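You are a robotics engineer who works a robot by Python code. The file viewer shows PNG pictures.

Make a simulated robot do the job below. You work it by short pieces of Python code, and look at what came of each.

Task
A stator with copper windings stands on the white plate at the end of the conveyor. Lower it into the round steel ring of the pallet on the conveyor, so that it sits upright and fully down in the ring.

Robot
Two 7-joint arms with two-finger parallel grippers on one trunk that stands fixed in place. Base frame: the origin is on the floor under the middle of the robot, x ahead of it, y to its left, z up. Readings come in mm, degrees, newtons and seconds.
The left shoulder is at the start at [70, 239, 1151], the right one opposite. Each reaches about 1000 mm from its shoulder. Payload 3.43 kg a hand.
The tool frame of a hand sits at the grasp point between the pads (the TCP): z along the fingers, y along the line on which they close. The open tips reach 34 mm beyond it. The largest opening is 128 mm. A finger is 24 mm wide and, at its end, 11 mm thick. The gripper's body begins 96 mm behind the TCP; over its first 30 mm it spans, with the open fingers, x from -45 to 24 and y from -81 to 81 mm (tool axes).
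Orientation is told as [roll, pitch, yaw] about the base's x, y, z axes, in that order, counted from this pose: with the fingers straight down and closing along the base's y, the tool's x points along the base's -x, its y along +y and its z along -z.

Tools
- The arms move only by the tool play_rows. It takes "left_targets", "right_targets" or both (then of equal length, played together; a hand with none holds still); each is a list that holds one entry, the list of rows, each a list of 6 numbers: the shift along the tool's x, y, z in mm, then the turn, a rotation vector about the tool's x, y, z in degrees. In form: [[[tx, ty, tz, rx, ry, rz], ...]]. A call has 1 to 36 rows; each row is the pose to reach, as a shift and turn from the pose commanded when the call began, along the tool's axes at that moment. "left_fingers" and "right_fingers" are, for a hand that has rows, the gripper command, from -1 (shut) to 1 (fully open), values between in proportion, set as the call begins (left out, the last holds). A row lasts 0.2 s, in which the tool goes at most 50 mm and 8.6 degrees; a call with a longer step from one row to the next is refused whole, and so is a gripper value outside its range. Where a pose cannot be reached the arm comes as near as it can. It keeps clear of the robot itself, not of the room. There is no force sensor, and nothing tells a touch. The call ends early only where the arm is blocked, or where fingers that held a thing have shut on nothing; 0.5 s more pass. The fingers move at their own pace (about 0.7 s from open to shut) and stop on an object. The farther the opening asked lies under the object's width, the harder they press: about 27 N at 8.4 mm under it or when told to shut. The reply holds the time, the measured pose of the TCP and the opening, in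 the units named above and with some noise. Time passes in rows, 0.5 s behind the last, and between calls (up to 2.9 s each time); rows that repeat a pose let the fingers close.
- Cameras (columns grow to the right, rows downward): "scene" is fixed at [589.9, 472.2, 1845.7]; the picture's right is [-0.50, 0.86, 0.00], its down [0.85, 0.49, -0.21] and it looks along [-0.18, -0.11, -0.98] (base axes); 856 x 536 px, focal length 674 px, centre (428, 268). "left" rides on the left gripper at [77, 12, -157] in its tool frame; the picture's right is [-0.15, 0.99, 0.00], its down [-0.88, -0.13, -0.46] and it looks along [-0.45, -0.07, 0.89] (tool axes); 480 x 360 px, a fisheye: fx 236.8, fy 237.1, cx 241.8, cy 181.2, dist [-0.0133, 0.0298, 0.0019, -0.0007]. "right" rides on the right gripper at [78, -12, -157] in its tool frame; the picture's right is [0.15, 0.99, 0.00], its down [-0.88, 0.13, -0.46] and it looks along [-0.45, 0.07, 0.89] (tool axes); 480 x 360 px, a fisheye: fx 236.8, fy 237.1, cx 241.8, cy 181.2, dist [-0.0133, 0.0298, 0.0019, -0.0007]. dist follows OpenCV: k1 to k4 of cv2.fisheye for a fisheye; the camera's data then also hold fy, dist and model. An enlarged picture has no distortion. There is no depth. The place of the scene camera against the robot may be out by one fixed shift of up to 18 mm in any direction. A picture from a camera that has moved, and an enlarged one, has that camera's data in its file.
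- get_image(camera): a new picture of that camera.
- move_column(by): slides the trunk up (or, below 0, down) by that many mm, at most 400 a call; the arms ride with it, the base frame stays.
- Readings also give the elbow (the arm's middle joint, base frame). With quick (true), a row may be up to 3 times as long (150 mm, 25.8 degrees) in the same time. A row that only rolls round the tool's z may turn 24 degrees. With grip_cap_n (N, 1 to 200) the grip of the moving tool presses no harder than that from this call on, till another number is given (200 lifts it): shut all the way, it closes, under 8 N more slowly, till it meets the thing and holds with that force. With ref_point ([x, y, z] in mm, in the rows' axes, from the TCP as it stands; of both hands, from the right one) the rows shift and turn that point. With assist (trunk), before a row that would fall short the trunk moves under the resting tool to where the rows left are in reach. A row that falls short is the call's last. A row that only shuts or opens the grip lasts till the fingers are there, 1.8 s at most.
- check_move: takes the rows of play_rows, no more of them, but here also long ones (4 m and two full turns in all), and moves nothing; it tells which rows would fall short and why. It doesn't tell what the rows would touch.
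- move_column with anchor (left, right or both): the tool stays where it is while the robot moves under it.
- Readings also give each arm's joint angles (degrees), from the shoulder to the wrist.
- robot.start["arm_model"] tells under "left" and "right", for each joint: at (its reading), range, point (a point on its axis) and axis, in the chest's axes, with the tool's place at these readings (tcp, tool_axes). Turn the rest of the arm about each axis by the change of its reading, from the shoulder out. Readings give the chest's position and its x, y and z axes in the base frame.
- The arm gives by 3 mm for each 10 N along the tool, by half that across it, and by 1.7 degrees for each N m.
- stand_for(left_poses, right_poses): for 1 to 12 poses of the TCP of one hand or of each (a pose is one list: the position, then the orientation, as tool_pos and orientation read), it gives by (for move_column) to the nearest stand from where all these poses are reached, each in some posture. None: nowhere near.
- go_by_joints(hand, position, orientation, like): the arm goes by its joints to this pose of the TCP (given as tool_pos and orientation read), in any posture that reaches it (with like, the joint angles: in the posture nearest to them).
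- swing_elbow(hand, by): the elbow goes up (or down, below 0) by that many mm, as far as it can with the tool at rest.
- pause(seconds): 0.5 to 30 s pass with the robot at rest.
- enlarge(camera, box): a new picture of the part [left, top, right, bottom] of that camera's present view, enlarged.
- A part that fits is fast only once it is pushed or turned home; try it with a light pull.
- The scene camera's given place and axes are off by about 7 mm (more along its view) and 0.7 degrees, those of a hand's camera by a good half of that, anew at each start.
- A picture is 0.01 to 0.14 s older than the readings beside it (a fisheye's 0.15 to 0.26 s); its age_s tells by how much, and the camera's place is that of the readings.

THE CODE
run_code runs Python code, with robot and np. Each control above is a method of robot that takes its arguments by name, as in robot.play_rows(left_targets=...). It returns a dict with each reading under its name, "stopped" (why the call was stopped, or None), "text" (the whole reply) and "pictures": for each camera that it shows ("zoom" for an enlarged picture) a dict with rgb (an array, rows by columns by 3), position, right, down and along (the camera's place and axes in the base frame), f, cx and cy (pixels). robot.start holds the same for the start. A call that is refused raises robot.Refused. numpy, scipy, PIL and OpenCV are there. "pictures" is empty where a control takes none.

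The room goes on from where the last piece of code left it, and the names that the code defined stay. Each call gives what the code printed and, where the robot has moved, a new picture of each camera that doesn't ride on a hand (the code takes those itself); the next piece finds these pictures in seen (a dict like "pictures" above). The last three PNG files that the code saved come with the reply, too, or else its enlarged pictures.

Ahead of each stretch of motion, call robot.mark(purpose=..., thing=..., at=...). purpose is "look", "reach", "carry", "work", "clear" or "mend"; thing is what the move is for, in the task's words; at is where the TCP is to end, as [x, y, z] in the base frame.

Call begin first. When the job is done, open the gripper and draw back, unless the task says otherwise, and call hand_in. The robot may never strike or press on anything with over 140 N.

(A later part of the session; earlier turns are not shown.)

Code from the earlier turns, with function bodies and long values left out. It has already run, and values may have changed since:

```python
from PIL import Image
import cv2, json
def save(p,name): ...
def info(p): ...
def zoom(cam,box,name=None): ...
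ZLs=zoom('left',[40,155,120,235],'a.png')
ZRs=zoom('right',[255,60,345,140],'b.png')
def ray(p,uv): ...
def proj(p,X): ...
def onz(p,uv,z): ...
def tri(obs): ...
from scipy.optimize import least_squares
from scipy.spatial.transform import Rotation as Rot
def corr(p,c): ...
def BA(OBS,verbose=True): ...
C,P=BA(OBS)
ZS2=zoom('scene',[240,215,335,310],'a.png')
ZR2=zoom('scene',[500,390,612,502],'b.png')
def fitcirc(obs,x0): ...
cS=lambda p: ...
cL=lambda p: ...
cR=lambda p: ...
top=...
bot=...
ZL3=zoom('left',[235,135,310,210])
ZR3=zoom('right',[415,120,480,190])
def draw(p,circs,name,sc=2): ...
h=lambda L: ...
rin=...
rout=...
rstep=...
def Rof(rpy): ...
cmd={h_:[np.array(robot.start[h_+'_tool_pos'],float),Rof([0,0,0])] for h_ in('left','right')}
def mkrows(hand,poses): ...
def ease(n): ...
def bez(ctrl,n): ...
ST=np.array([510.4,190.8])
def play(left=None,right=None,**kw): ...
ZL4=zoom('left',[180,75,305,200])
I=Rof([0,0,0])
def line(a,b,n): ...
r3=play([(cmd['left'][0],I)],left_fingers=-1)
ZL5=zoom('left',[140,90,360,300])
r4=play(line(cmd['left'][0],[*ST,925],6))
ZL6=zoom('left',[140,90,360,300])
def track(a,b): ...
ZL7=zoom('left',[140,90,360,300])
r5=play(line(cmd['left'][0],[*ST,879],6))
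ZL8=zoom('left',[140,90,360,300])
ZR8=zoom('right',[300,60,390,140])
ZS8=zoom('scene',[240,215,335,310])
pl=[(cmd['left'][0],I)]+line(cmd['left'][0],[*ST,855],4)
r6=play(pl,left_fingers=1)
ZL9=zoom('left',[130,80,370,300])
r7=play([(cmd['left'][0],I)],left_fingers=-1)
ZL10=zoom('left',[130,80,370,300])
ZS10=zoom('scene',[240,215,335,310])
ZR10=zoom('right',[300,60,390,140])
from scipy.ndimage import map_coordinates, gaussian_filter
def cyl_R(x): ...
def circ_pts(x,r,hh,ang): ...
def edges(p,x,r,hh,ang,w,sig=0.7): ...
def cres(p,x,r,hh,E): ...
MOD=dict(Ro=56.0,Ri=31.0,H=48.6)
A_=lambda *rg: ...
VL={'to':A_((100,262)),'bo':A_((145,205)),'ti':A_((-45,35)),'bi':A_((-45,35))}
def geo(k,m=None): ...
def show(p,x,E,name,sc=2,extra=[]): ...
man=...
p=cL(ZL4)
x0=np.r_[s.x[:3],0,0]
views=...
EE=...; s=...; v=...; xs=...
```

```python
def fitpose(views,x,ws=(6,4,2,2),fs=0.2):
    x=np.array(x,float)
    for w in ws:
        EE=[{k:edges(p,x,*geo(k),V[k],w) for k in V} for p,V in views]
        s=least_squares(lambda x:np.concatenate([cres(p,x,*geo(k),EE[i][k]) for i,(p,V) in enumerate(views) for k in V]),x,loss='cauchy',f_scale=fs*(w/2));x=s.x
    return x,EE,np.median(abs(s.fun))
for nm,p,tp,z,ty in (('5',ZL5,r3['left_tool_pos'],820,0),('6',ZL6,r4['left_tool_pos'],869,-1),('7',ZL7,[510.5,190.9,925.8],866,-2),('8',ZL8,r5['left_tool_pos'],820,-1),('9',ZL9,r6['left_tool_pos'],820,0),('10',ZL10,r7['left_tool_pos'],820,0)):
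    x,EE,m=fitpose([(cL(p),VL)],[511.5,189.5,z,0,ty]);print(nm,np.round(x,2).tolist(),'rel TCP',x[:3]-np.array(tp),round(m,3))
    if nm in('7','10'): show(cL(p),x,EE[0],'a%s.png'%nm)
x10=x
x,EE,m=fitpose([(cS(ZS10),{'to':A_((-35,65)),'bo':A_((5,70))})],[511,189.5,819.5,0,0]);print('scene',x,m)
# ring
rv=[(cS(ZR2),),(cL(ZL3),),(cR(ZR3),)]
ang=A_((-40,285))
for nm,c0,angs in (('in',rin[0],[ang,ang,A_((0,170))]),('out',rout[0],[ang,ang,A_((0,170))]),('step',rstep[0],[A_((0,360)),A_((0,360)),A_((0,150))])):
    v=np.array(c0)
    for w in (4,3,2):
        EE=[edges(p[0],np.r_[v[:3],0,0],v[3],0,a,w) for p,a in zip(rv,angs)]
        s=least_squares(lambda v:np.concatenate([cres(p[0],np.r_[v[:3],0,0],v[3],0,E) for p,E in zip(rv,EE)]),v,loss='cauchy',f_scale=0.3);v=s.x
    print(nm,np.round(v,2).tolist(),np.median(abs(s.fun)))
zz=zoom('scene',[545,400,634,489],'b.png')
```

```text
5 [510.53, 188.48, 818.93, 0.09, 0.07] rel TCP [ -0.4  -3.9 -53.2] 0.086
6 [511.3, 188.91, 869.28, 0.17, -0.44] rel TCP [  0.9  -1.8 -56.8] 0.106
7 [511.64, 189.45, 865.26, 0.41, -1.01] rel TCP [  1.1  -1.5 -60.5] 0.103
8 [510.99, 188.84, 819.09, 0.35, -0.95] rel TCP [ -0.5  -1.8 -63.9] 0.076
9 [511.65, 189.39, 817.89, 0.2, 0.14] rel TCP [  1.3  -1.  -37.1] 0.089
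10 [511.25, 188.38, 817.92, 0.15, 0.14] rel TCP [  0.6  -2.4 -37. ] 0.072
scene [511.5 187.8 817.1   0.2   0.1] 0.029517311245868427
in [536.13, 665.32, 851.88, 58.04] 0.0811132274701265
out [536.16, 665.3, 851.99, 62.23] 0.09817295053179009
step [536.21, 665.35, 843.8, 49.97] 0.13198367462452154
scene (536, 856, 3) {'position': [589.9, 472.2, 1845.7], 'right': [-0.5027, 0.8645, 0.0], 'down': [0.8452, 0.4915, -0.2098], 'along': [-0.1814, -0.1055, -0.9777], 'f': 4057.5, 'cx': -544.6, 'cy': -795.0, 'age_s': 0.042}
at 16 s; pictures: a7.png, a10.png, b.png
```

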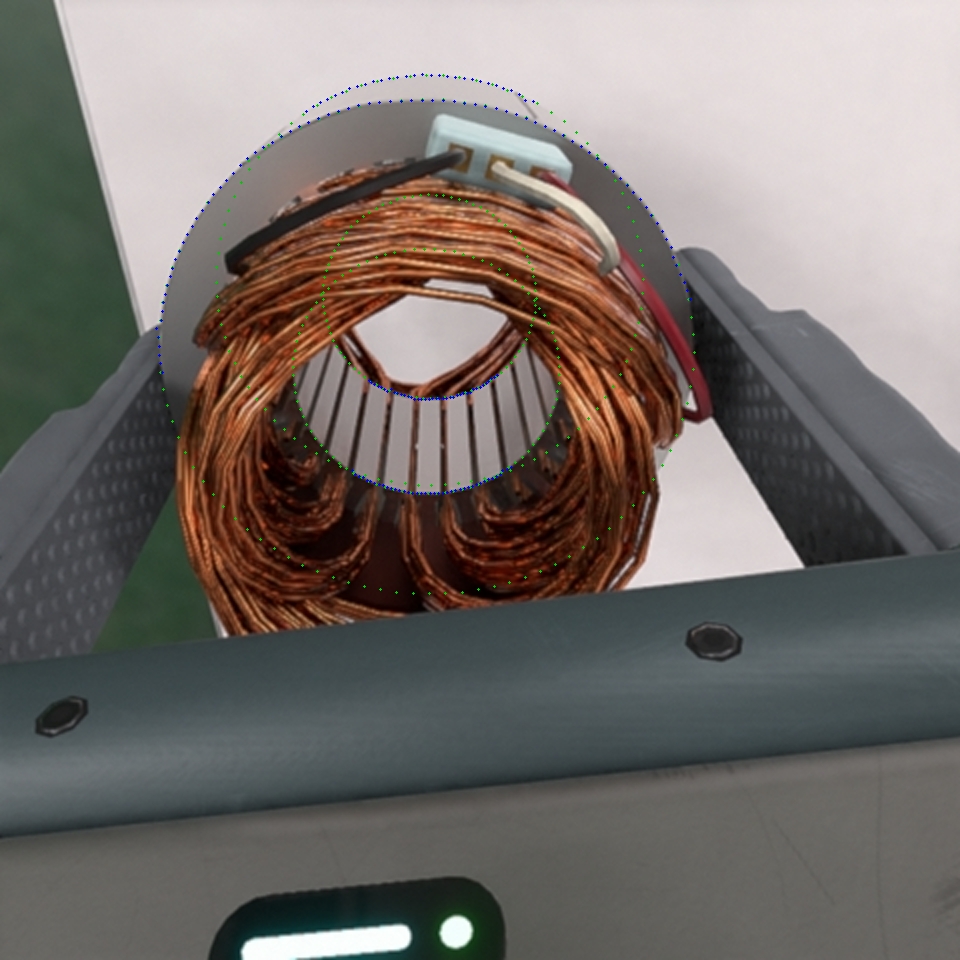

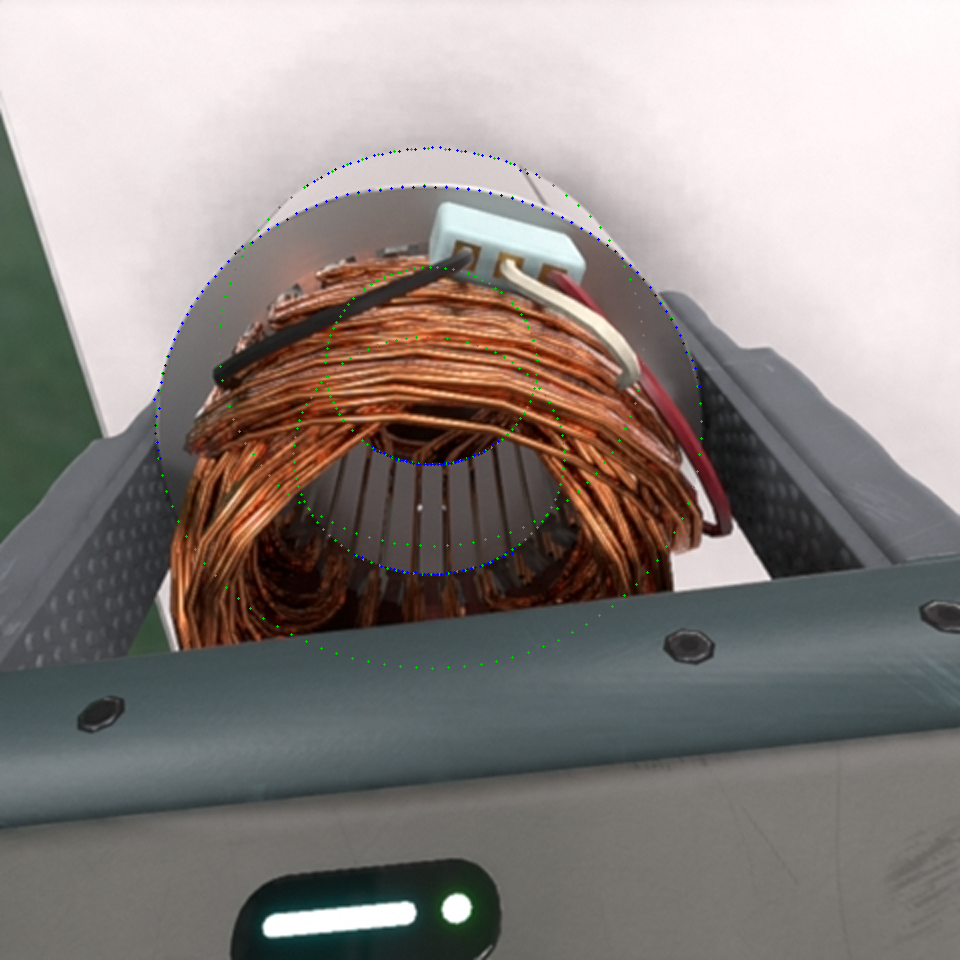

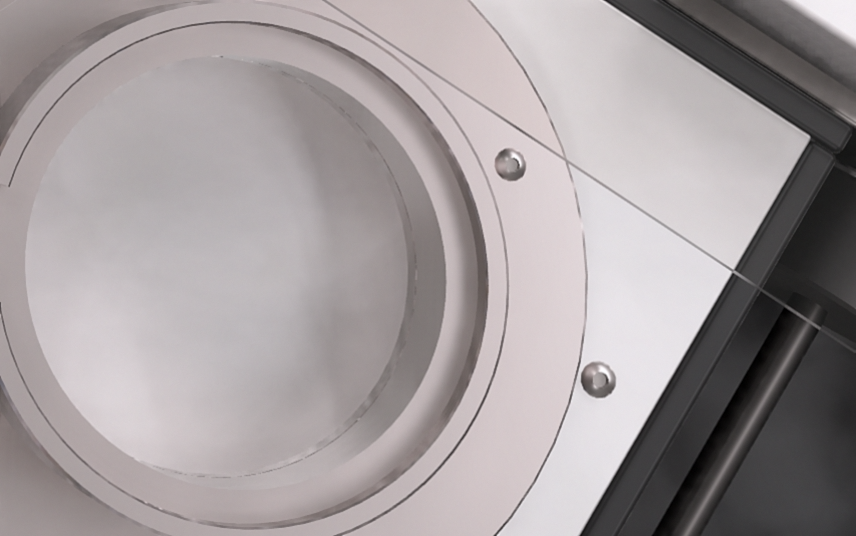

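```python
RG=np.array([536.15,665.3]);ZRIM=852.0;ZSTEP=843.8
ss=lambda t:(lambda u:u*u*(3-2*u))(np.clip(t,0,1))
a=cmd['left'][0].copy();b=np.array([RG[0]-1.8,RG[1]+1.8,935])
T=np.arange(1,20)*0.2
pl=[(np.r_[a[:2]+ss((t-0.4)/3.0)*(b[:2]-a[:2]),a[2]+ss(t/1.8)*(960-a[2])+ss((t-2.9)/0.9)*(b[2]-960)],I) for t in T]
c=robot.check_move(left_targets=[mkrows('left',pl)])['text'];print(c)
if c.startswith('every row'):
    robot.mark(purpose='carry',thing='stator',at=b.tolist())
    r8=play(pl)
    ZL11=zoom('left',[130,50,370,290]);ZS11=zoom('scene',[490,385,620,515]);ZR11=zoom('right',[395,90,475,170])
    L11=robot.get_image(camera='left')['pictures']['left']
    rings=[(*RG,ZRIM,58.04),(*RG,ZRIM,62.23),(*RG,ZSTEP,50)]
    draw(cL(ZL11),rings,'a.png');draw(cR(ZR11),rings,'b.png');draw(cS(ZS11),rings,'c.png',1.5)
```

```text
every row is in reach
None t: 21.5
left_tool_pos: [533.8, 666.2, 935.4]
left_orientation: [-0.2, -0.1, 0.2]
left_opening: 112.9
left_joint angles: [-48.0, 106.6, 37.9, 81.9, 102.6, -80.2, 2.3]
left_elbow: [192.4, 646.8, 1225.8]
right_tool_pos: [569.8, -109.6, 1090.1]
right_orientation: [19.8, -0.1, 0.0]
right_opening: 127.9
right_joint angles: [97.2, 38.4, -73.9, 105.5, -72.2, 89.1, -109.4]
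right_elbow: [421.8, -483.5, 1201.5]
left joints allow a turn about the tool's z of: [170.0, -170.0]
trunk travel left (down, up): [-631.0, 309.0]
chest position: [6.5, 4.8, 1150.6]
chest axes: [[1.0, 0.0, -0.0058], [0.0, 1.0, -0.0039], [0.0058, 0.0039, 1.0]]
left (480, 480, 3) {'position': [455.3, 677.1, 1092.7], 'right': [0.1451, 0.9894, -0.0023], 'down': [0.8795, -0.1279, 0.4585], 'along': [0.4533, -0.0686, -0.8887], 'f': 381.7, 'cx': 220.0, 'cy': 266.8, 'age_s': 0.225}
scene (536, 856, 3) {'position': [589.9, 472.2, 1845.7], 'right': [-0.5027, 0.8645, 0.0], 'down': [0.8452, 0.4915, -0.2098], 'along': [-0.1814, -0.1055, -0.9777], 'f': 2777.8, 'cx': -95.6, 'cy': -482.4, 'age_s': 0.024}
right (480, 480, 3) {'position': [491.7, -172.2, 1232.2], 'right': [-0.1463, 0.9311, 0.3342], 'down': [0.8799, -0.0319, 0.4741], 'along': [0.4521, 0.3634, -0.8146], 'f': 590.5, 'cx': -446.9, 'cy': 437.1, 'age_s': 0.226}
at 21 s; pictures: scene, a.png, b.png, c.png
```

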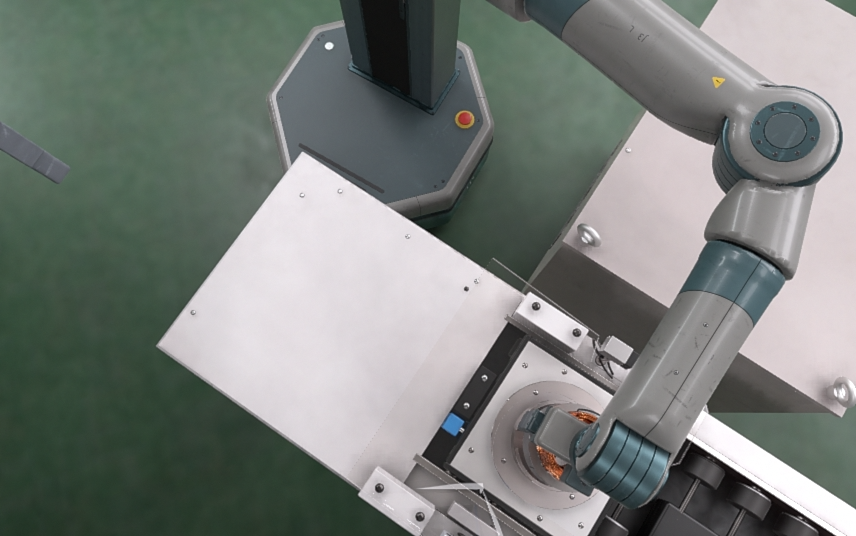

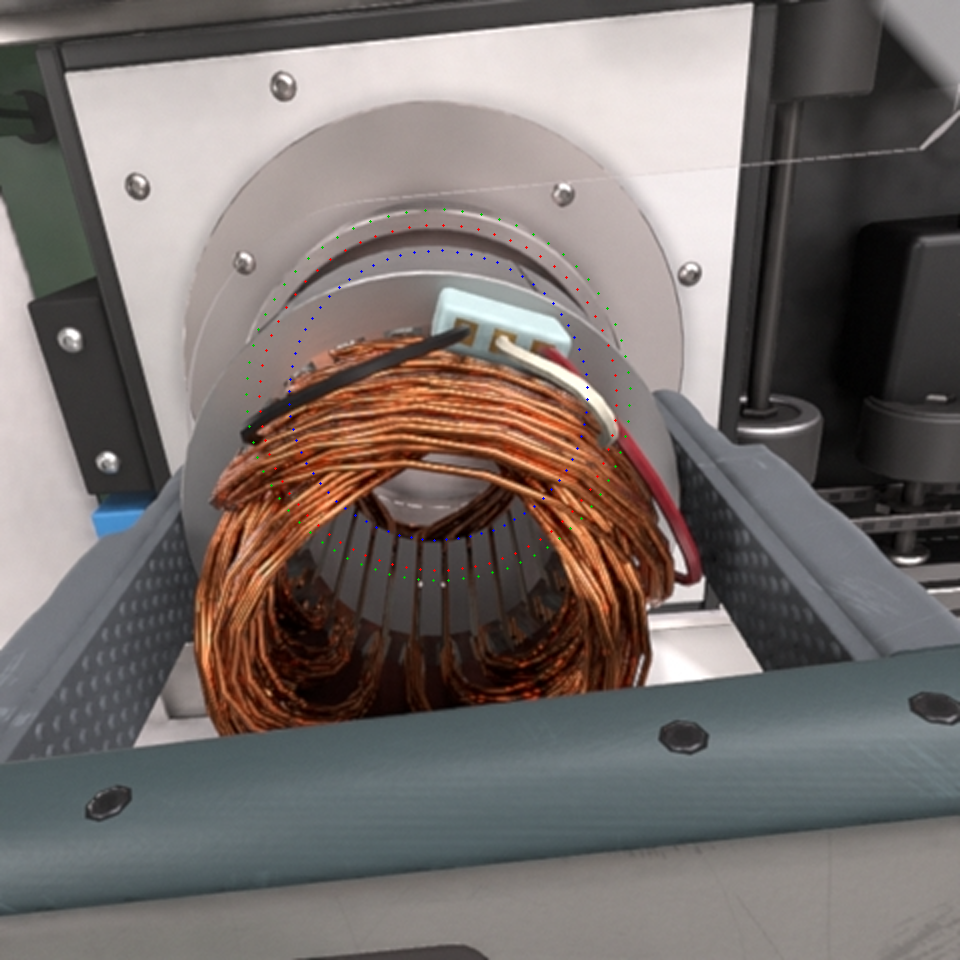

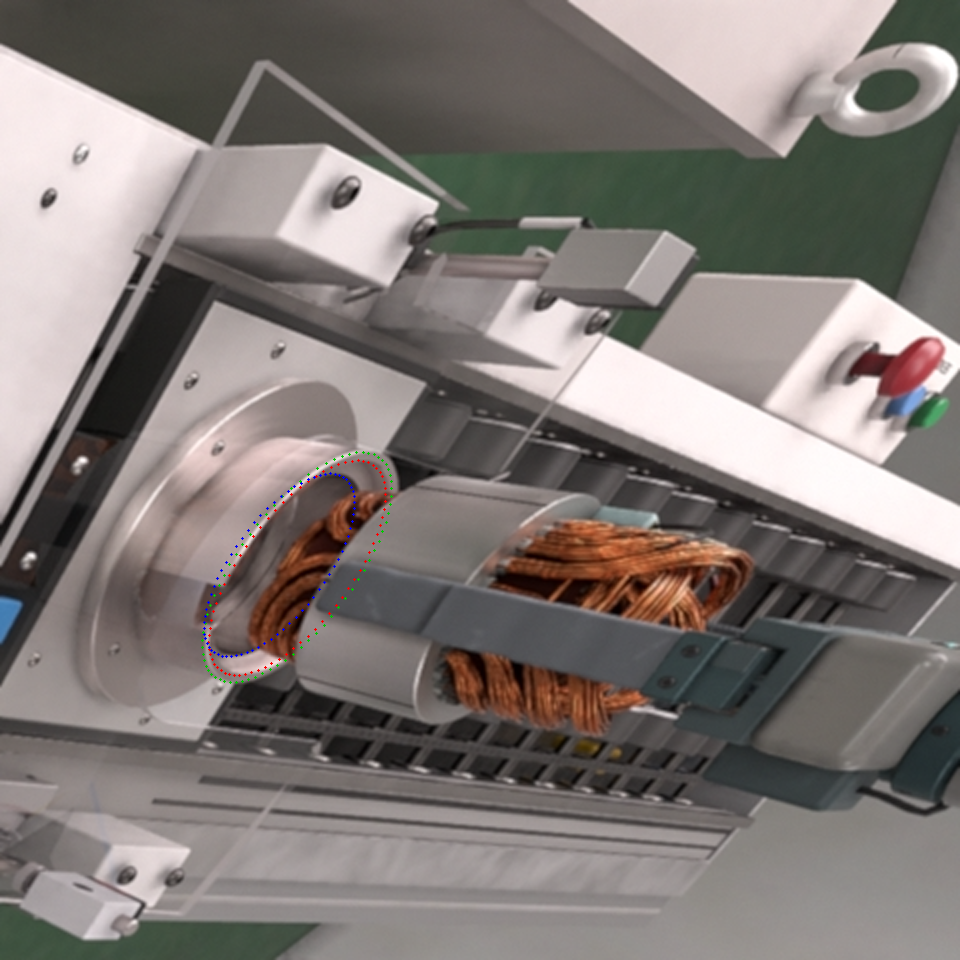

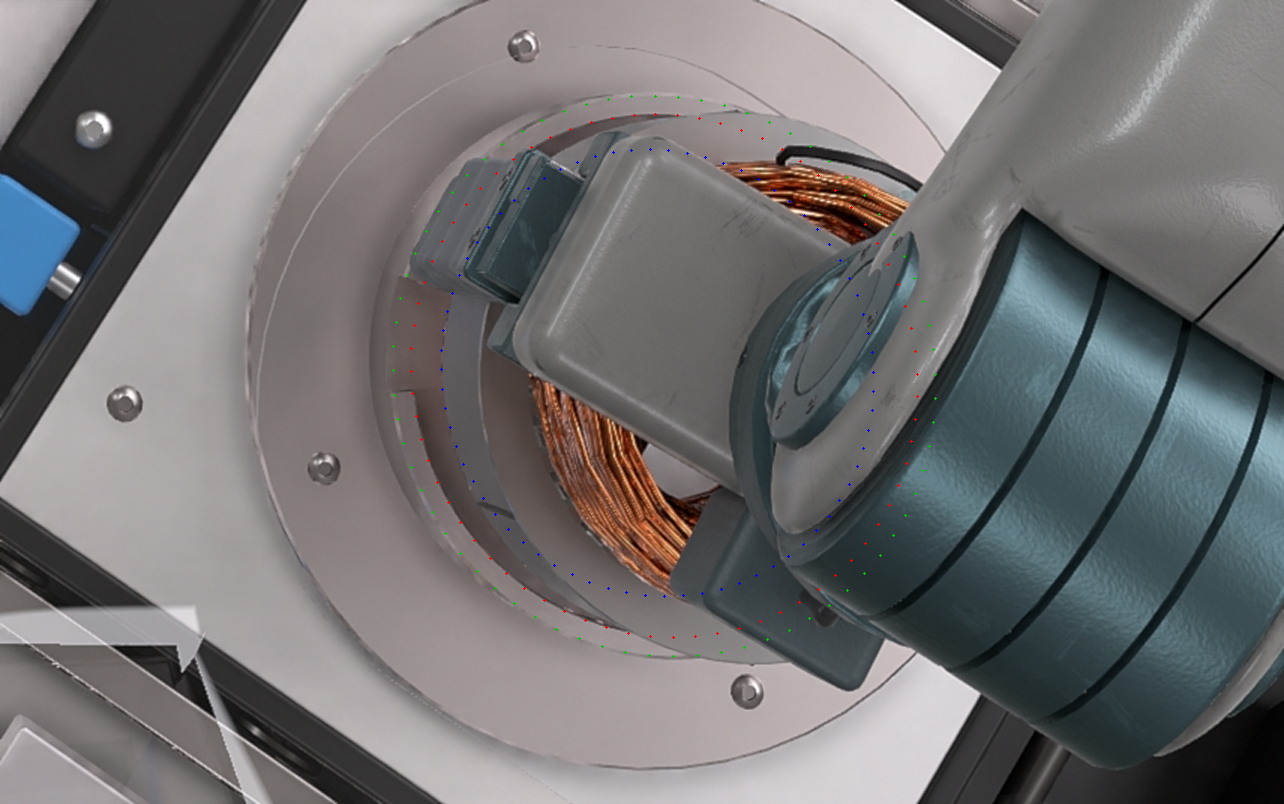

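```python
P['p5']=onz(cS(ZR2),(724,349.5),804.2)
XR=np.r_[RG,ZRIM,0,0]
def refine(p,scr,ang=A_((125,225))):
    c=np.zeros(6)
    f0=lambda c:np.concatenate([c/[1.5,1.5,1.5,.25,.25,.25]]+[(proj(corr(p,c),P[n])[0]-np.array(uv)/2)/0.4 for n,uv in scr.items()])
    c=least_squares(f0,c).x
    for w in(2.5,2):
        E=[(r,edges(corr(p,c),XR,r,0,ang,w)) for r in(58.04,62.23)]
        s=least_squares(lambda c:np.concatenate([f0(c)]+[cres(corr(p,c),XR,r,0,e)/0.8 for r,e in E]),c,loss='soft_l1');c=s.x
    print('cam corr',np.round(c,2).tolist(),'screw res px',f0(c)[6:]*.4)
    return corr(p,c)
q11=refine(cL(ZL11),dict(p1=(283.5,86.5),p2=(137.5,186.5),A=(244.5,263),B=(563.5,194.5),k1=(69.5,339.5),k2=(107.5,462.5),p5=(689.5,273.5)))
VL2=dict(VL,to=A_((100,255)))
x,EE,m=fitpose([(q11,VL2)],[537,665,884,0,-2],ws=(6,4,3,2,2));print('left',np.round(x,2).tolist(),m,'rel TCP',x[:3]-r8['left_tool_pos'])
show(q11,x,EE[0],'a.png')
VS={'to':A_((-70,40),(195,235)),'bo':A_((-70,10),(215,245))}
x2,EE,m=fitpose([(cS(ZS11),VS)],x,ws=(4,3,2));print('scene',np.round(x2,2).tolist(),m)
x11,EE,m=fitpose([(q11,VL2),(cS(ZS11),VS)],x,ws=(4,3,2));print('both',np.round(x11,2).tolist(),m)
show(cS(ZS11),x11,EE[1],'b.png',1.5)
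```

```text
cam corr [0.91, -0.59, 0.31, 0.06, 0.21, -0.05] screw res px [-0.  -0.1 -0.2 -0.2 -0.  -0.1 -0.  -0.5  0.4  0.2 -0.1  0.1  0.   0.4]
left [535.13, 665.44, 886.68, -0.27, -0.74] 0.14516949050049632 rel TCP [  1.3  -0.8 -48.7]
scene [535.52, 664.12, 891.41, -0.35, -1.28] 0.10049341884730012
both [535.27, 664.95, 886.41, -0.51, -0.93] 0.20426927461901734
at 21 s; pictures: a.png, b.png
```

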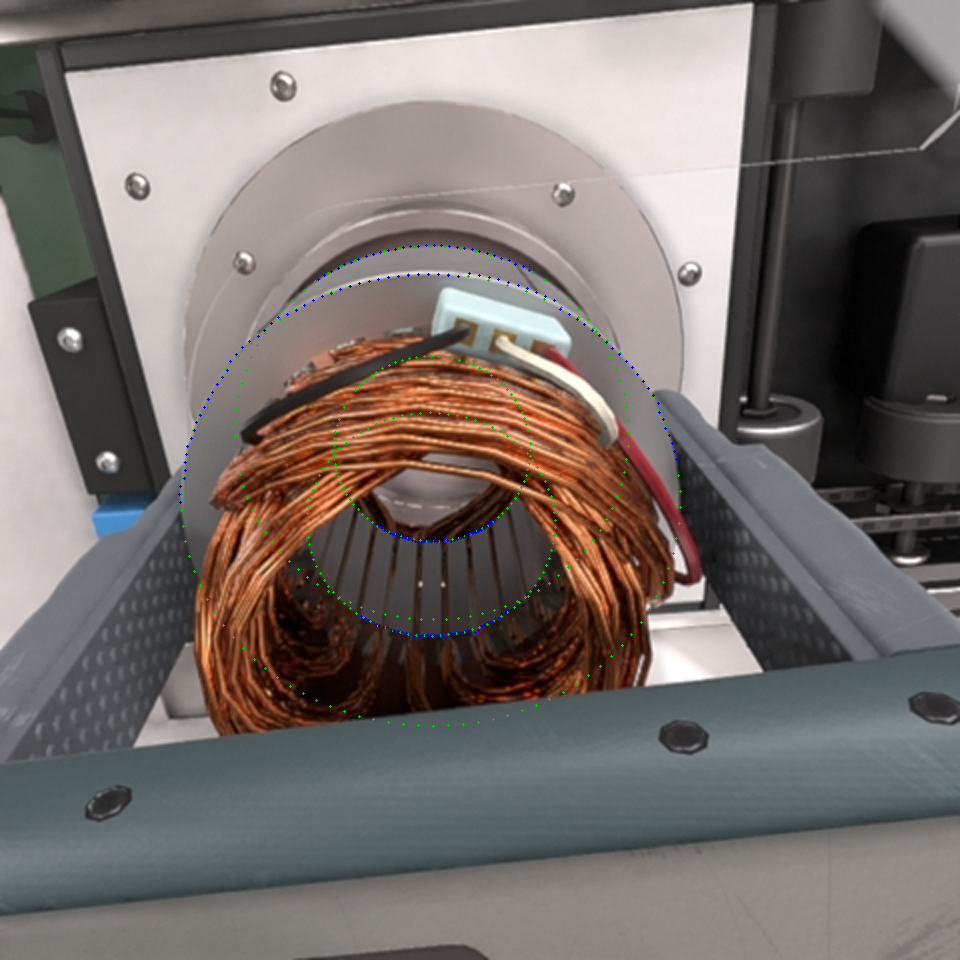

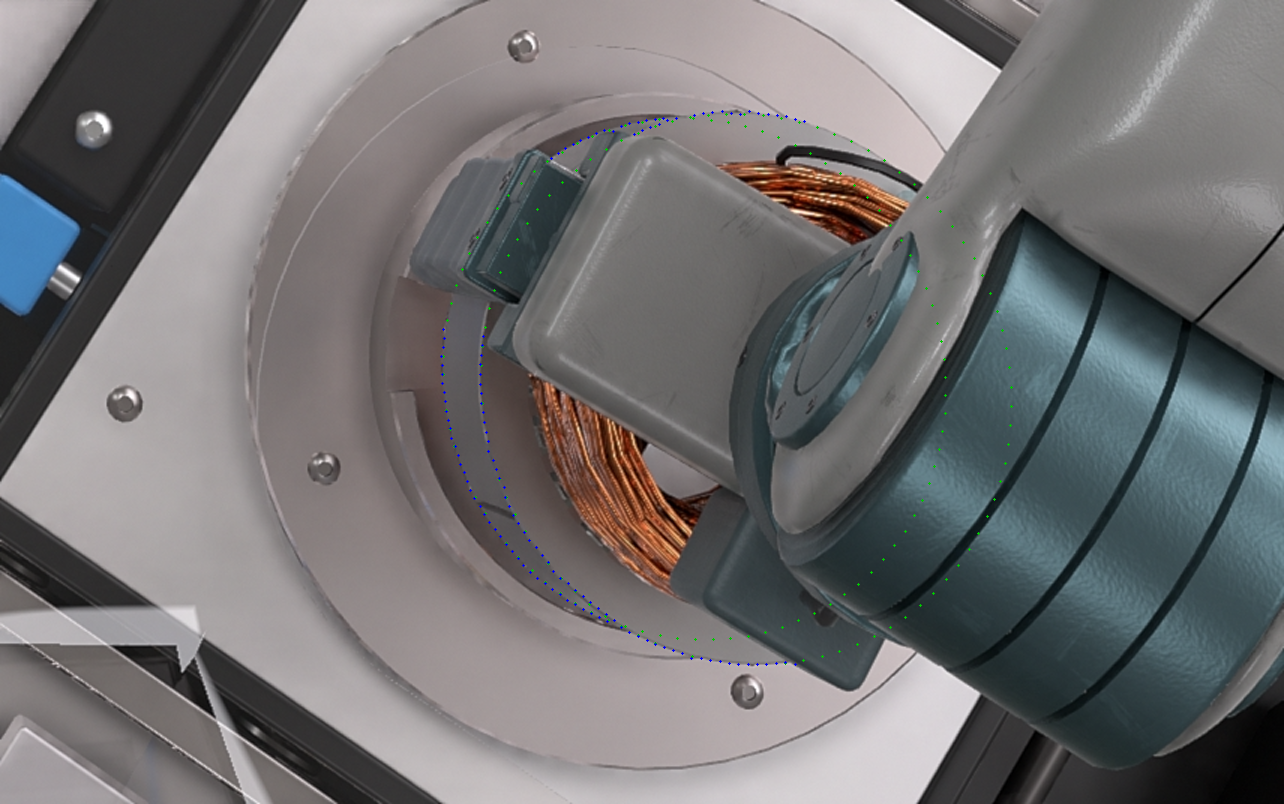

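```python
b=cmd['left'][0]+[0.6,0.2,-25.5]
robot.mark(purpose='carry',thing='stator',at=b.tolist())
r9=play(line(cmd['left'][0],b,4))
ZL12=zoom('left',[130,50,370,290]);ZS12=zoom('scene',[490,385,620,515]);ZR12=zoom('right',[395,90,475,170])
def autoscr(p,names):
    out={};g=cv2.cvtColor(p['rgb'],cv2.COLOR_RGB2GRAY).astype(np.float32);g0=cv2.cvtColor(q11['rgb'],cv2.COLOR_RGB2GRAY).astype(np.float32)
    for n in names:
        def patch(q,g,hw):
            s=np.arange(-hw,hw+.01,.2);X,Y=np.meshgrid(s,s)
            uv=proj(q,P[n]+np.stack([X.ravel(),Y.ravel(),0*X.ravel()],1))-.5
            return map_coordinates(g,[uv[:,1],uv[:,0]],order=3,mode='nearest').reshape(X.shape).astype(np.float32)
        m=cv2.matchTemplate(patch(p,g,11),patch(q11,g0,6),cv2.TM_CCOEFF_NORMED);_,mx,_,(i,j)=cv2.minMaxLoc(m)
        if mx>0.7: out[n]=tuple(2*proj(p,P[n]+[i*.2-5,j*.2-5,0])[0])
    return out
SN=['p1','p2','A','B','k1','k2','p5']
q12=refine(cL(ZL12),autoscr(cL(ZL12),SN),ang=A_((135,215)))
x,EE,m=fitpose([(q12,VL2)],x11+[.8,.2,-29.3,0,0],ws=(3,2,2));print('left',np.round(x,2).tolist(),m,'rel TCP',x[:3]-r9['left_tool_pos'])
x12,EE,m=fitpose([(q12,VL2),(cS(ZS12),VS)],x,ws=(3,2));print('both',np.round(x12,2).tolist(),m)
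show(q12,x12,EE[0],'a.png');show(cS(ZS12),x12,EE[1],'b.png',1.5);draw(ZR12,[],'c.png')
```

```text
None t: 22.6
left_tool_pos: [534.6, 668.8, 909.4]
left_orientation: [-0.1, -0.1, 0.2]
left_opening: 112.9
left_joint angles: [-50.8, 106.9, 37.1, 81.7, 102.8, -76.6, 2.2]
left_elbow: [197.2, 640.7, 1220.4]
right_tool_pos: [569.9, -109.4, 1090.1]
right_orientation: [19.8, -0.1, 0.0]
right_opening: 127.9
right_joint angles: [97.2, 38.4, -73.9, 105.5, -72.2, 89.1, -109.4]
right_elbow: [421.8, -483.5, 1201.5]
left joints allow a turn about the tool's z of: [170.0, -170.0]
trunk travel left (down, up): [-631.0, 309.0]
chest position: [6.6, 5.0, 1150.6]
chest axes: [[1.0, 0.0, -0.0059], [0.0, 1.0, -0.0041], [0.0059, 0.0041, 1.0]]
left (480, 480, 3) {'position': [455.8, 678.1, 1065.9], 'right': [0.1454, 0.9894, -0.0024], 'down': [0.8801, -0.1282, 0.4571], 'along': [0.452, -0.0685, -0.8894], 'f': 381.7, 'cx': 220.0, 'cy': 266.8, 'age_s': 0.208}
scene (536, 856, 3) {'position': [589.9, 472.2, 1845.7], 'right': [-0.5027, 0.8645, 0.0], 'down': [0.8452, 0.4915, -0.2098], 'along': [-0.1814, -0.1055, -0.9777], 'f': 2777.8, 'cx': -95.6, 'cy': -482.4, 'age_s': 0.04}
right (480, 480, 3) {'position': [491.8, -172.0, 1232.2], 'right': [-0.1464, 0.9311, 0.334], 'down': [0.8799, -0.0318, 0.4741], 'along': [0.4521, 0.3633, -0.8146], 'f': 590.5, 'cx': -446.9, 'cy': 437.1, 'age_s': 0.209}
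cam corr [0.46, 2.1, -2.11, 0.15, 0.22, -0.04] screw res px [-0.2 -0.1 -0.1  0.   0.1 -0.1  0.2 -0.3  0.1 -0.1 -0.   0.2  0.2 -0. ]
left [536.07, 666.03, 860.64, -0.04, -1.17] 0.09401304044964576 rel TCP [  1.5  -2.8 -48.8]
both [536.42, 665.3, 859.92, -0.61, -1.09] 0.23601052818534995
at 23 s; pictures: scene, a.png, b.png, c.png
```

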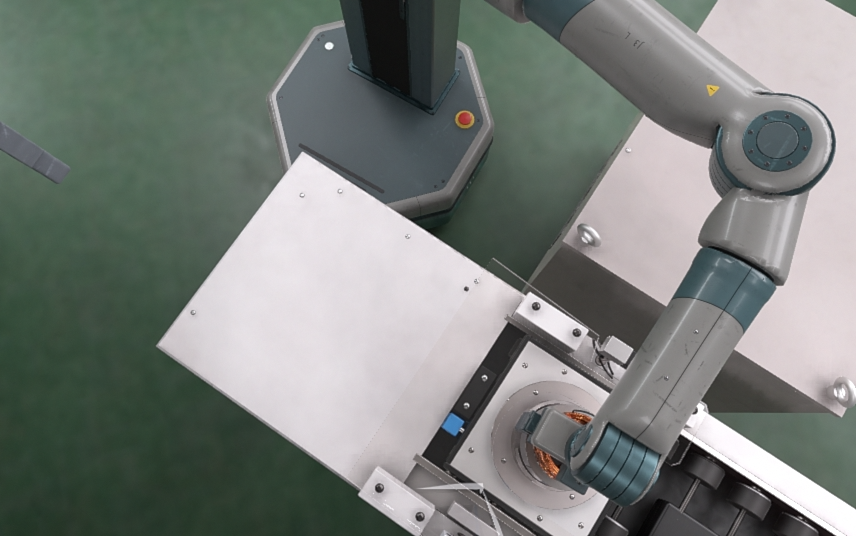

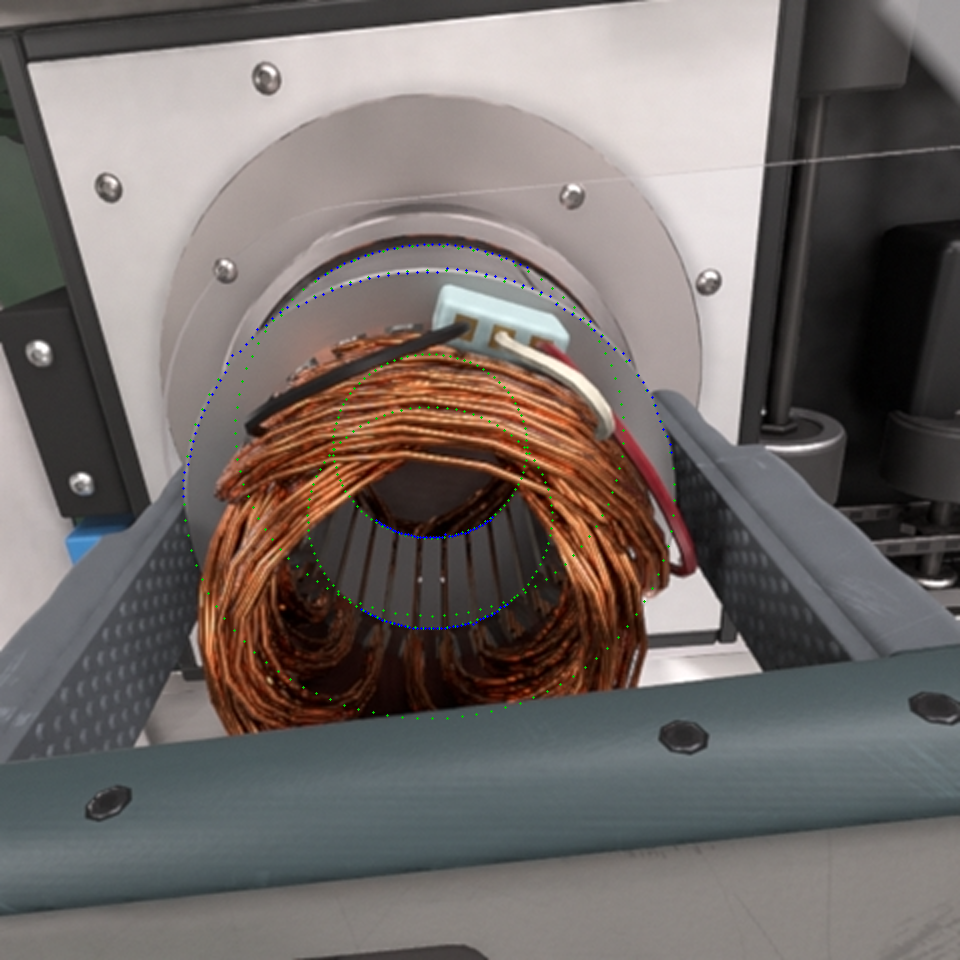

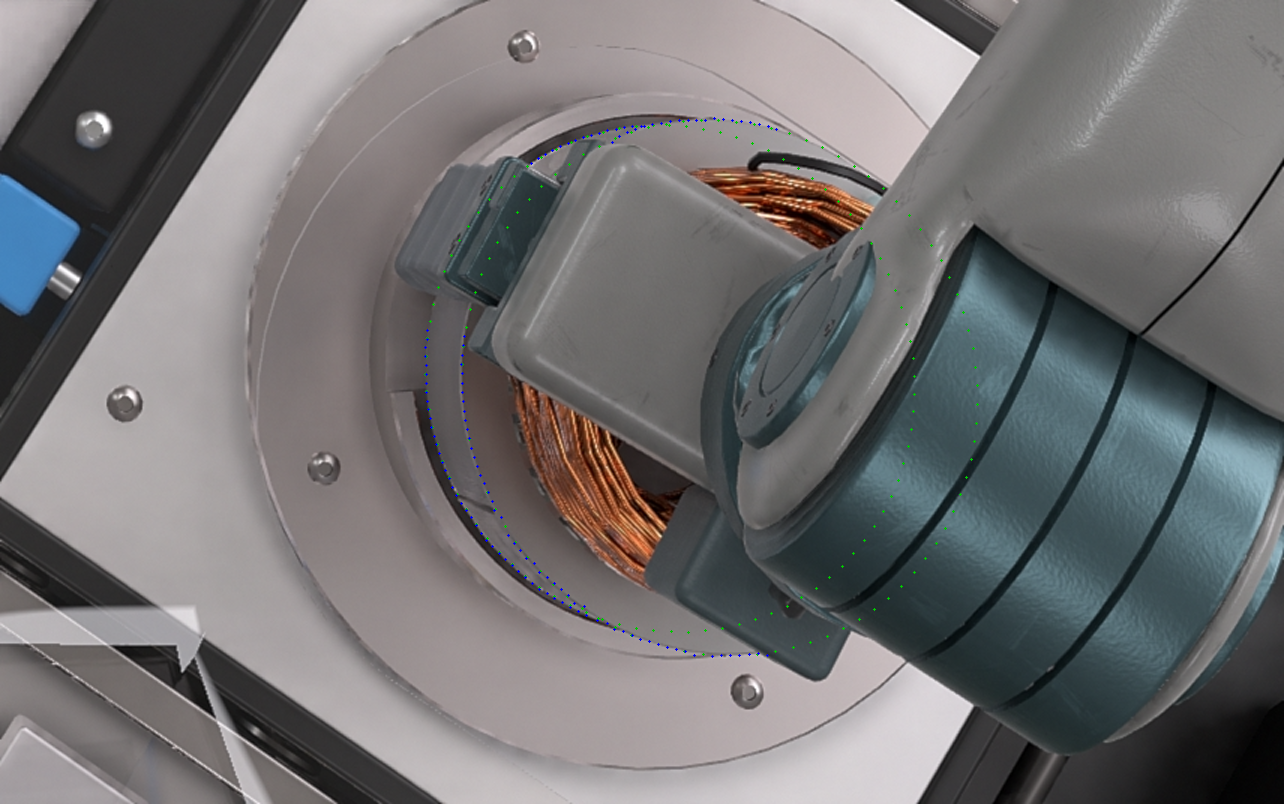

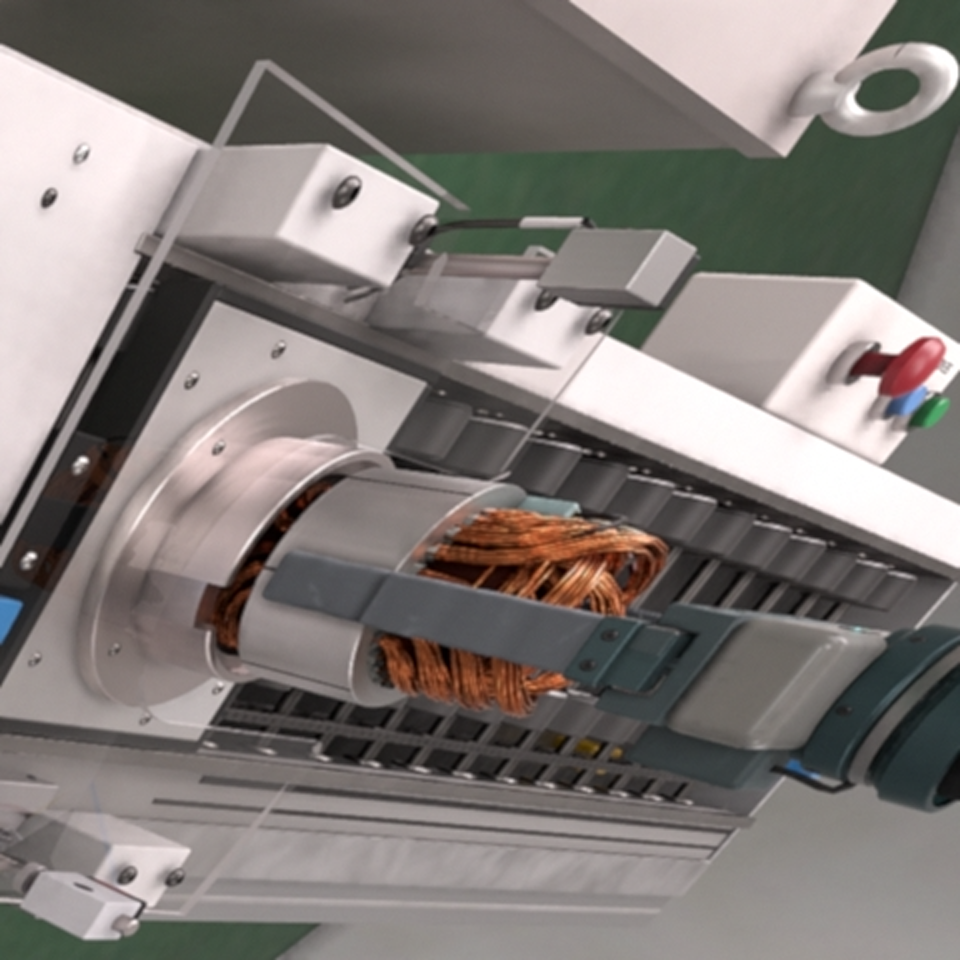

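```python
b=cmd['left'][0]+[-0.3,-0.3,-16.5]
robot.mark(purpose='carry',thing='stator',at=b.tolist())
r10=play(line(cmd['left'][0],b,5))
ZL13=zoom('left',[130,50,370,290]);ZS13=zoom('scene',[490,385,620,515]);ZR13=zoom('right',[400,105,460,165])
q13=refine(cL(ZL13),autoscr(cL(ZL13),SN),ang=A_((140,210)))
VL3={k:VL2[k] for k in('to','ti','bi')}
x,EE,m=fitpose([(q13,VL3)],[*RG,844,0,0],ws=(5,3,2,2));print('left',np.round(x,2).tolist(),m,'rel TCP',x[:3]-r10['left_tool_pos'])
x13,EE,m=fitpose([(q13,VL3),(cS(ZS13),{'to':VS['to']})],x,ws=(3,2));print('both',np.round(x13,2).tolist(),m)
show(q13,x13,EE[0],'a.png');show(cS(ZS13),x13,EE[1],'b.png',1.5);draw(ZR13,[],'c.png')
```

```text
None t: 24.0
left_tool_pos: [534.1, 665.5, 903.9]
left_orientation: [2.2, -0.1, 0.5]
left_opening: 112.7
left_joint angles: [-48.7, 108.8, 31.3, 82.8, 102.8, -73.1, 4.0]
left_elbow: [206.4, 642.8, 1228.6]
right_tool_pos: [568.7, -110.7, 1089.7]
right_orientation: [19.9, -0.1, 0.0]
right_opening: 127.9
right_joint angles: [97.1, 38.2, -74.0, 105.2, -72.3, 89.1, -109.4]
right_elbow: [423.2, -478.5, 1199.1]
left joints allow a turn about the tool's z of: [170.0, -200.0]
trunk travel left (down, up): [-631.0, 309.0]
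chest position: [4.0, 0.6, 1149.9]
chest axes: [[1.0, 0.0002, -0.0035], [-0.0003, 1.0, -0.0013], [0.0035, 0.0013, 1.0]]
left (480, 480, 3) {'position': [456.2, 669.8, 1061.2], 'right': [0.1394, 0.9895, 0.0386], 'down': [0.8804, -0.1416, 0.4526], 'along': [0.4533, -0.0291, -0.8909], 'f': 381.7, 'cx': 220.0, 'cy': 266.8, 'age_s': 0.208}
scene (536, 856, 3) {'position': [589.9, 472.2, 1845.7], 'right': [-0.5027, 0.8645, 0.0], 'down': [0.8452, 0.4915, -0.2098], 'along': [-0.1814, -0.1055, -0.9777], 'f': 2777.8, 'cx': -95.6, 'cy': -482.4, 'age_s': 0.04}
right (480, 480, 3) {'position': [490.8, -173.1, 1231.9], 'right': [-0.1445, 0.9308, 0.3357], 'down': [0.8802, -0.0341, 0.4734], 'along': [0.4521, 0.364, -0.8143], 'f': 849.8, 'cx': -672.1, 'cy': 475.0, 'age_s': 0.208}
cam corr [0.64, 0.31, 0.28, 0.18, -0.11, -0.12] screw res px [-0.  -0.1  0.4  0.1  0.1 -0.2 -0.1 -0.3 -0.3  0.1 -0.3 -0.1  0.1 -0.3]
left [536.67, 665.97, 849.65, 2.1, -1.33] 0.07056838440816016 rel TCP [  2.6   0.5 -54.2]
both [536.26, 665.93, 850.36, 2.19, -1.42] 0.1920366740598638
at 24 s; pictures: scene, a.png, b.png, c.png
```

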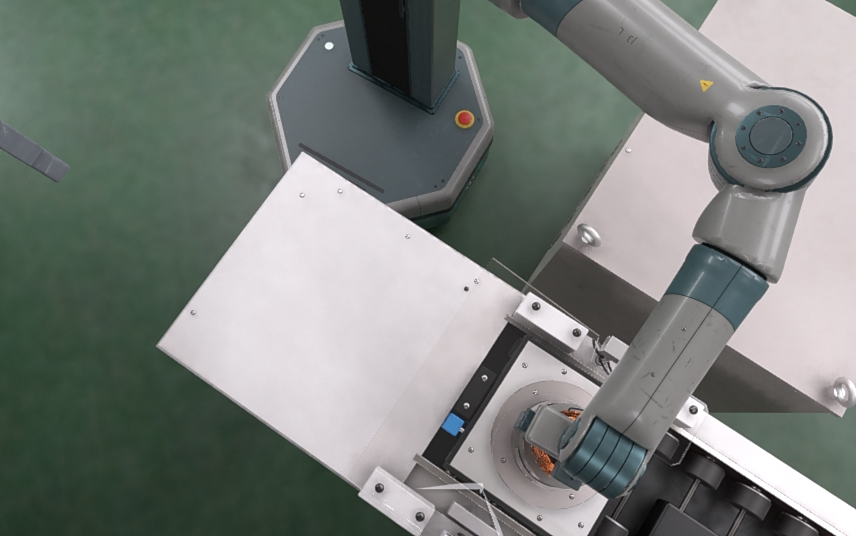

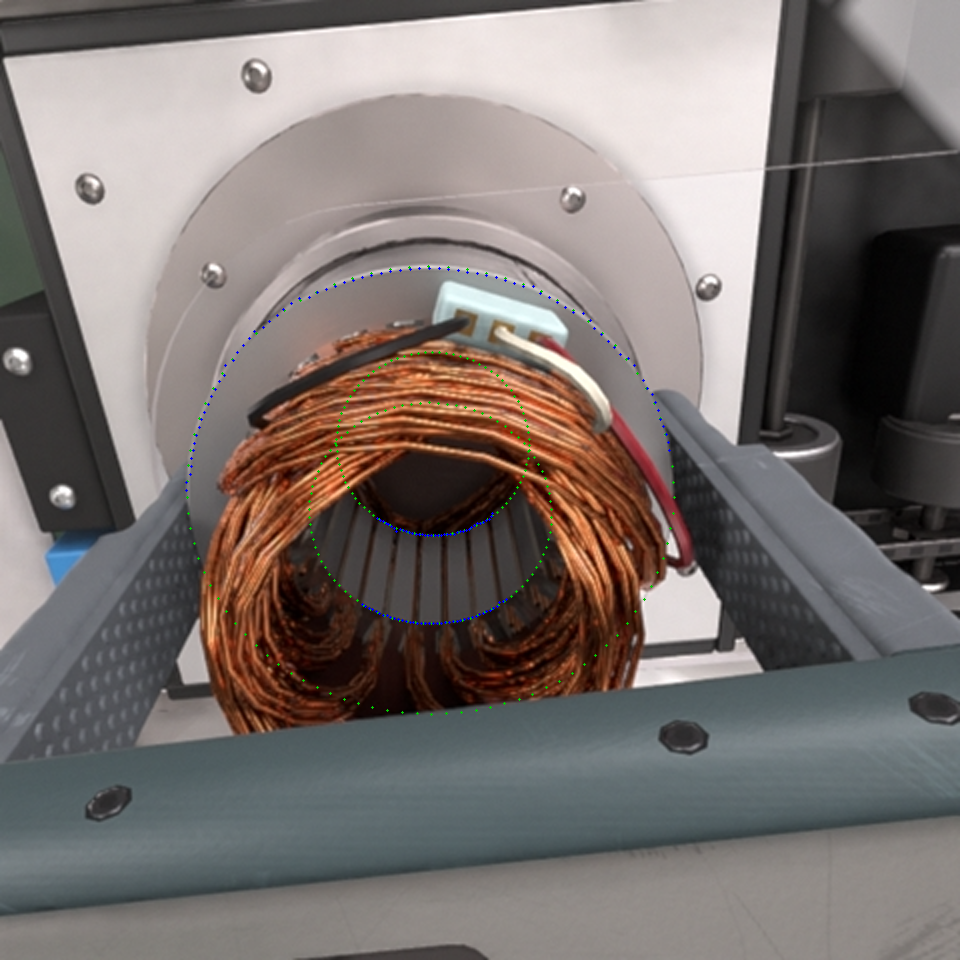

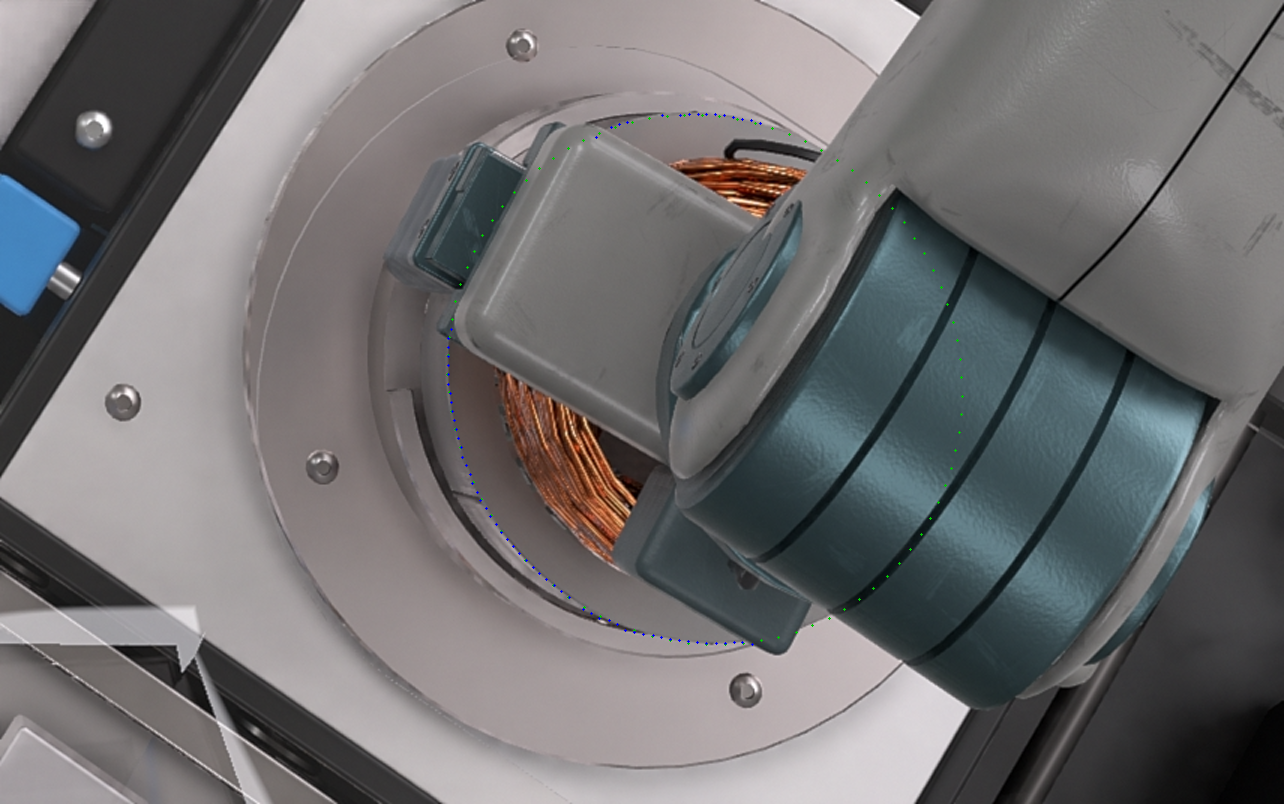

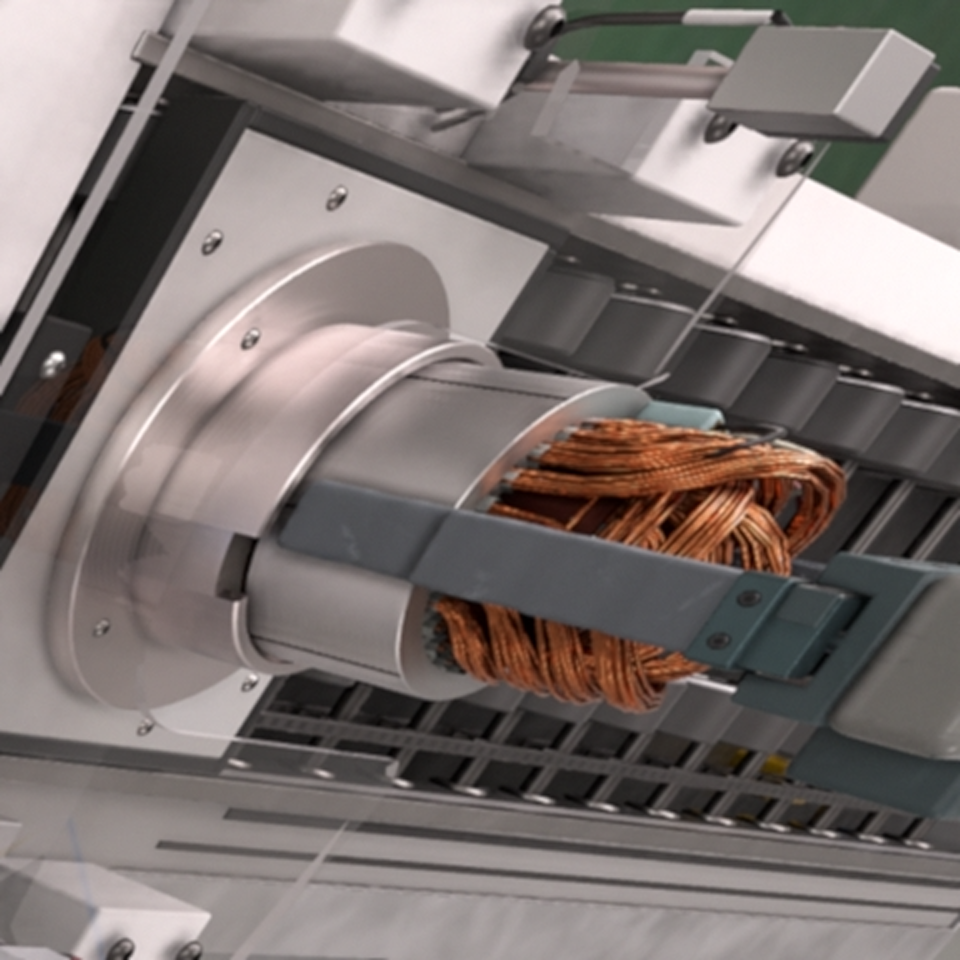

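```python
ZS14=zoom('scene',[495,398,584,487]);ZL14=zoom('left',[190,90,290,150])
p=cS(ZS14)
v=np.zeros(2)
for w in(4,3):
    E=[(r,edges(p,XR+np.r_[v,0,0,0],r,0,a,w)) for r,a in((58.04,A_((-45,30))),(62.23,A_((-45,60),(200,250))))]
    s=least_squares(lambda v:np.concatenate([cres(p,XR+np.r_[v,0,0,0],r,0,e) for r,e in E]),v,loss='cauchy',f_scale=.2);v=s.x
print('ring shift',np.round(v,2).tolist())
g1=cv2.cvtColor(ZS12['rgb'],cv2.COLOR_RGB2GRAY);g2=cv2.cvtColor(ZS13['rgb'],cv2.COLOR_RGB2GRAY)
pp=np.float32([[349,31],[83,268],[216,312],[498,461],[62,87]])[:,None]
qq,_,_=cv2.calcOpticalFlowPyrLK(g1,g2,pp,None,winSize=(31,31))
print([np.round(onz(cS(ZS13),b_[0],810)-onz(cS(ZS13),a_[0],810),2).tolist() for a_,b_ in zip(pp,qq)])
for z in (849.5,850.3):
    VS3={'to':A_((-60,40),(195,235)),'bo':A_((-68,0))}
    EE={k:edges(p,x13,*geo(k),VS3[k],3) for k in VS3}
    mk=lambda v:np.r_[v[:2],z,v[2:]]
    s=least_squares(lambda v:np.concatenate([cres(p,mk(v),*geo(k),EE[k]) for k in VS3]),x13[[0,1,3,4]],loss='cauchy',f_scale=.2);print(np.round(mk(s.x),2).tolist())
draw(ZS14,[],'a.png',2);draw(ZL14,[],'b.png',2)
```

```text
scene (536, 856, 3) {'position': [589.9, 472.2, 1845.7], 'right': [-0.5027, 0.8645, 0.0], 'down': [0.8452, 0.4915, -0.2098], 'along': [-0.1814, -0.1055, -0.9777], 'f': 4057.5, 'cx': -243.5, 'cy': -782.9, 'age_s': 0.04}
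left (480, 480, 3) {'position': [456.2, 669.8, 1061.2], 'right': [0.1394, 0.9895, 0.0386], 'down': [0.8804, -0.1416, 0.4526], 'along': [0.4533, -0.0291, -0.8909], 'f': 1061.5, 'cx': 248.7, 'cy': 529.3, 'age_s': 0.208}
ring shift [-0.2, -0.5]
[[-0.01, -0.51, 0.0], [-0.05, -0.48, 0.0], [-0.01, -0.47, 0.0], [-0.03, -0.48, 0.0], [-0.0, -0.0, 0.0]]
[536.1, 665.72, 849.5, 2.39, -1.46]
[536.1, 665.58, 850.3, 2.3, -1.43]
at 24 s; pictures: a.png, b.png
```

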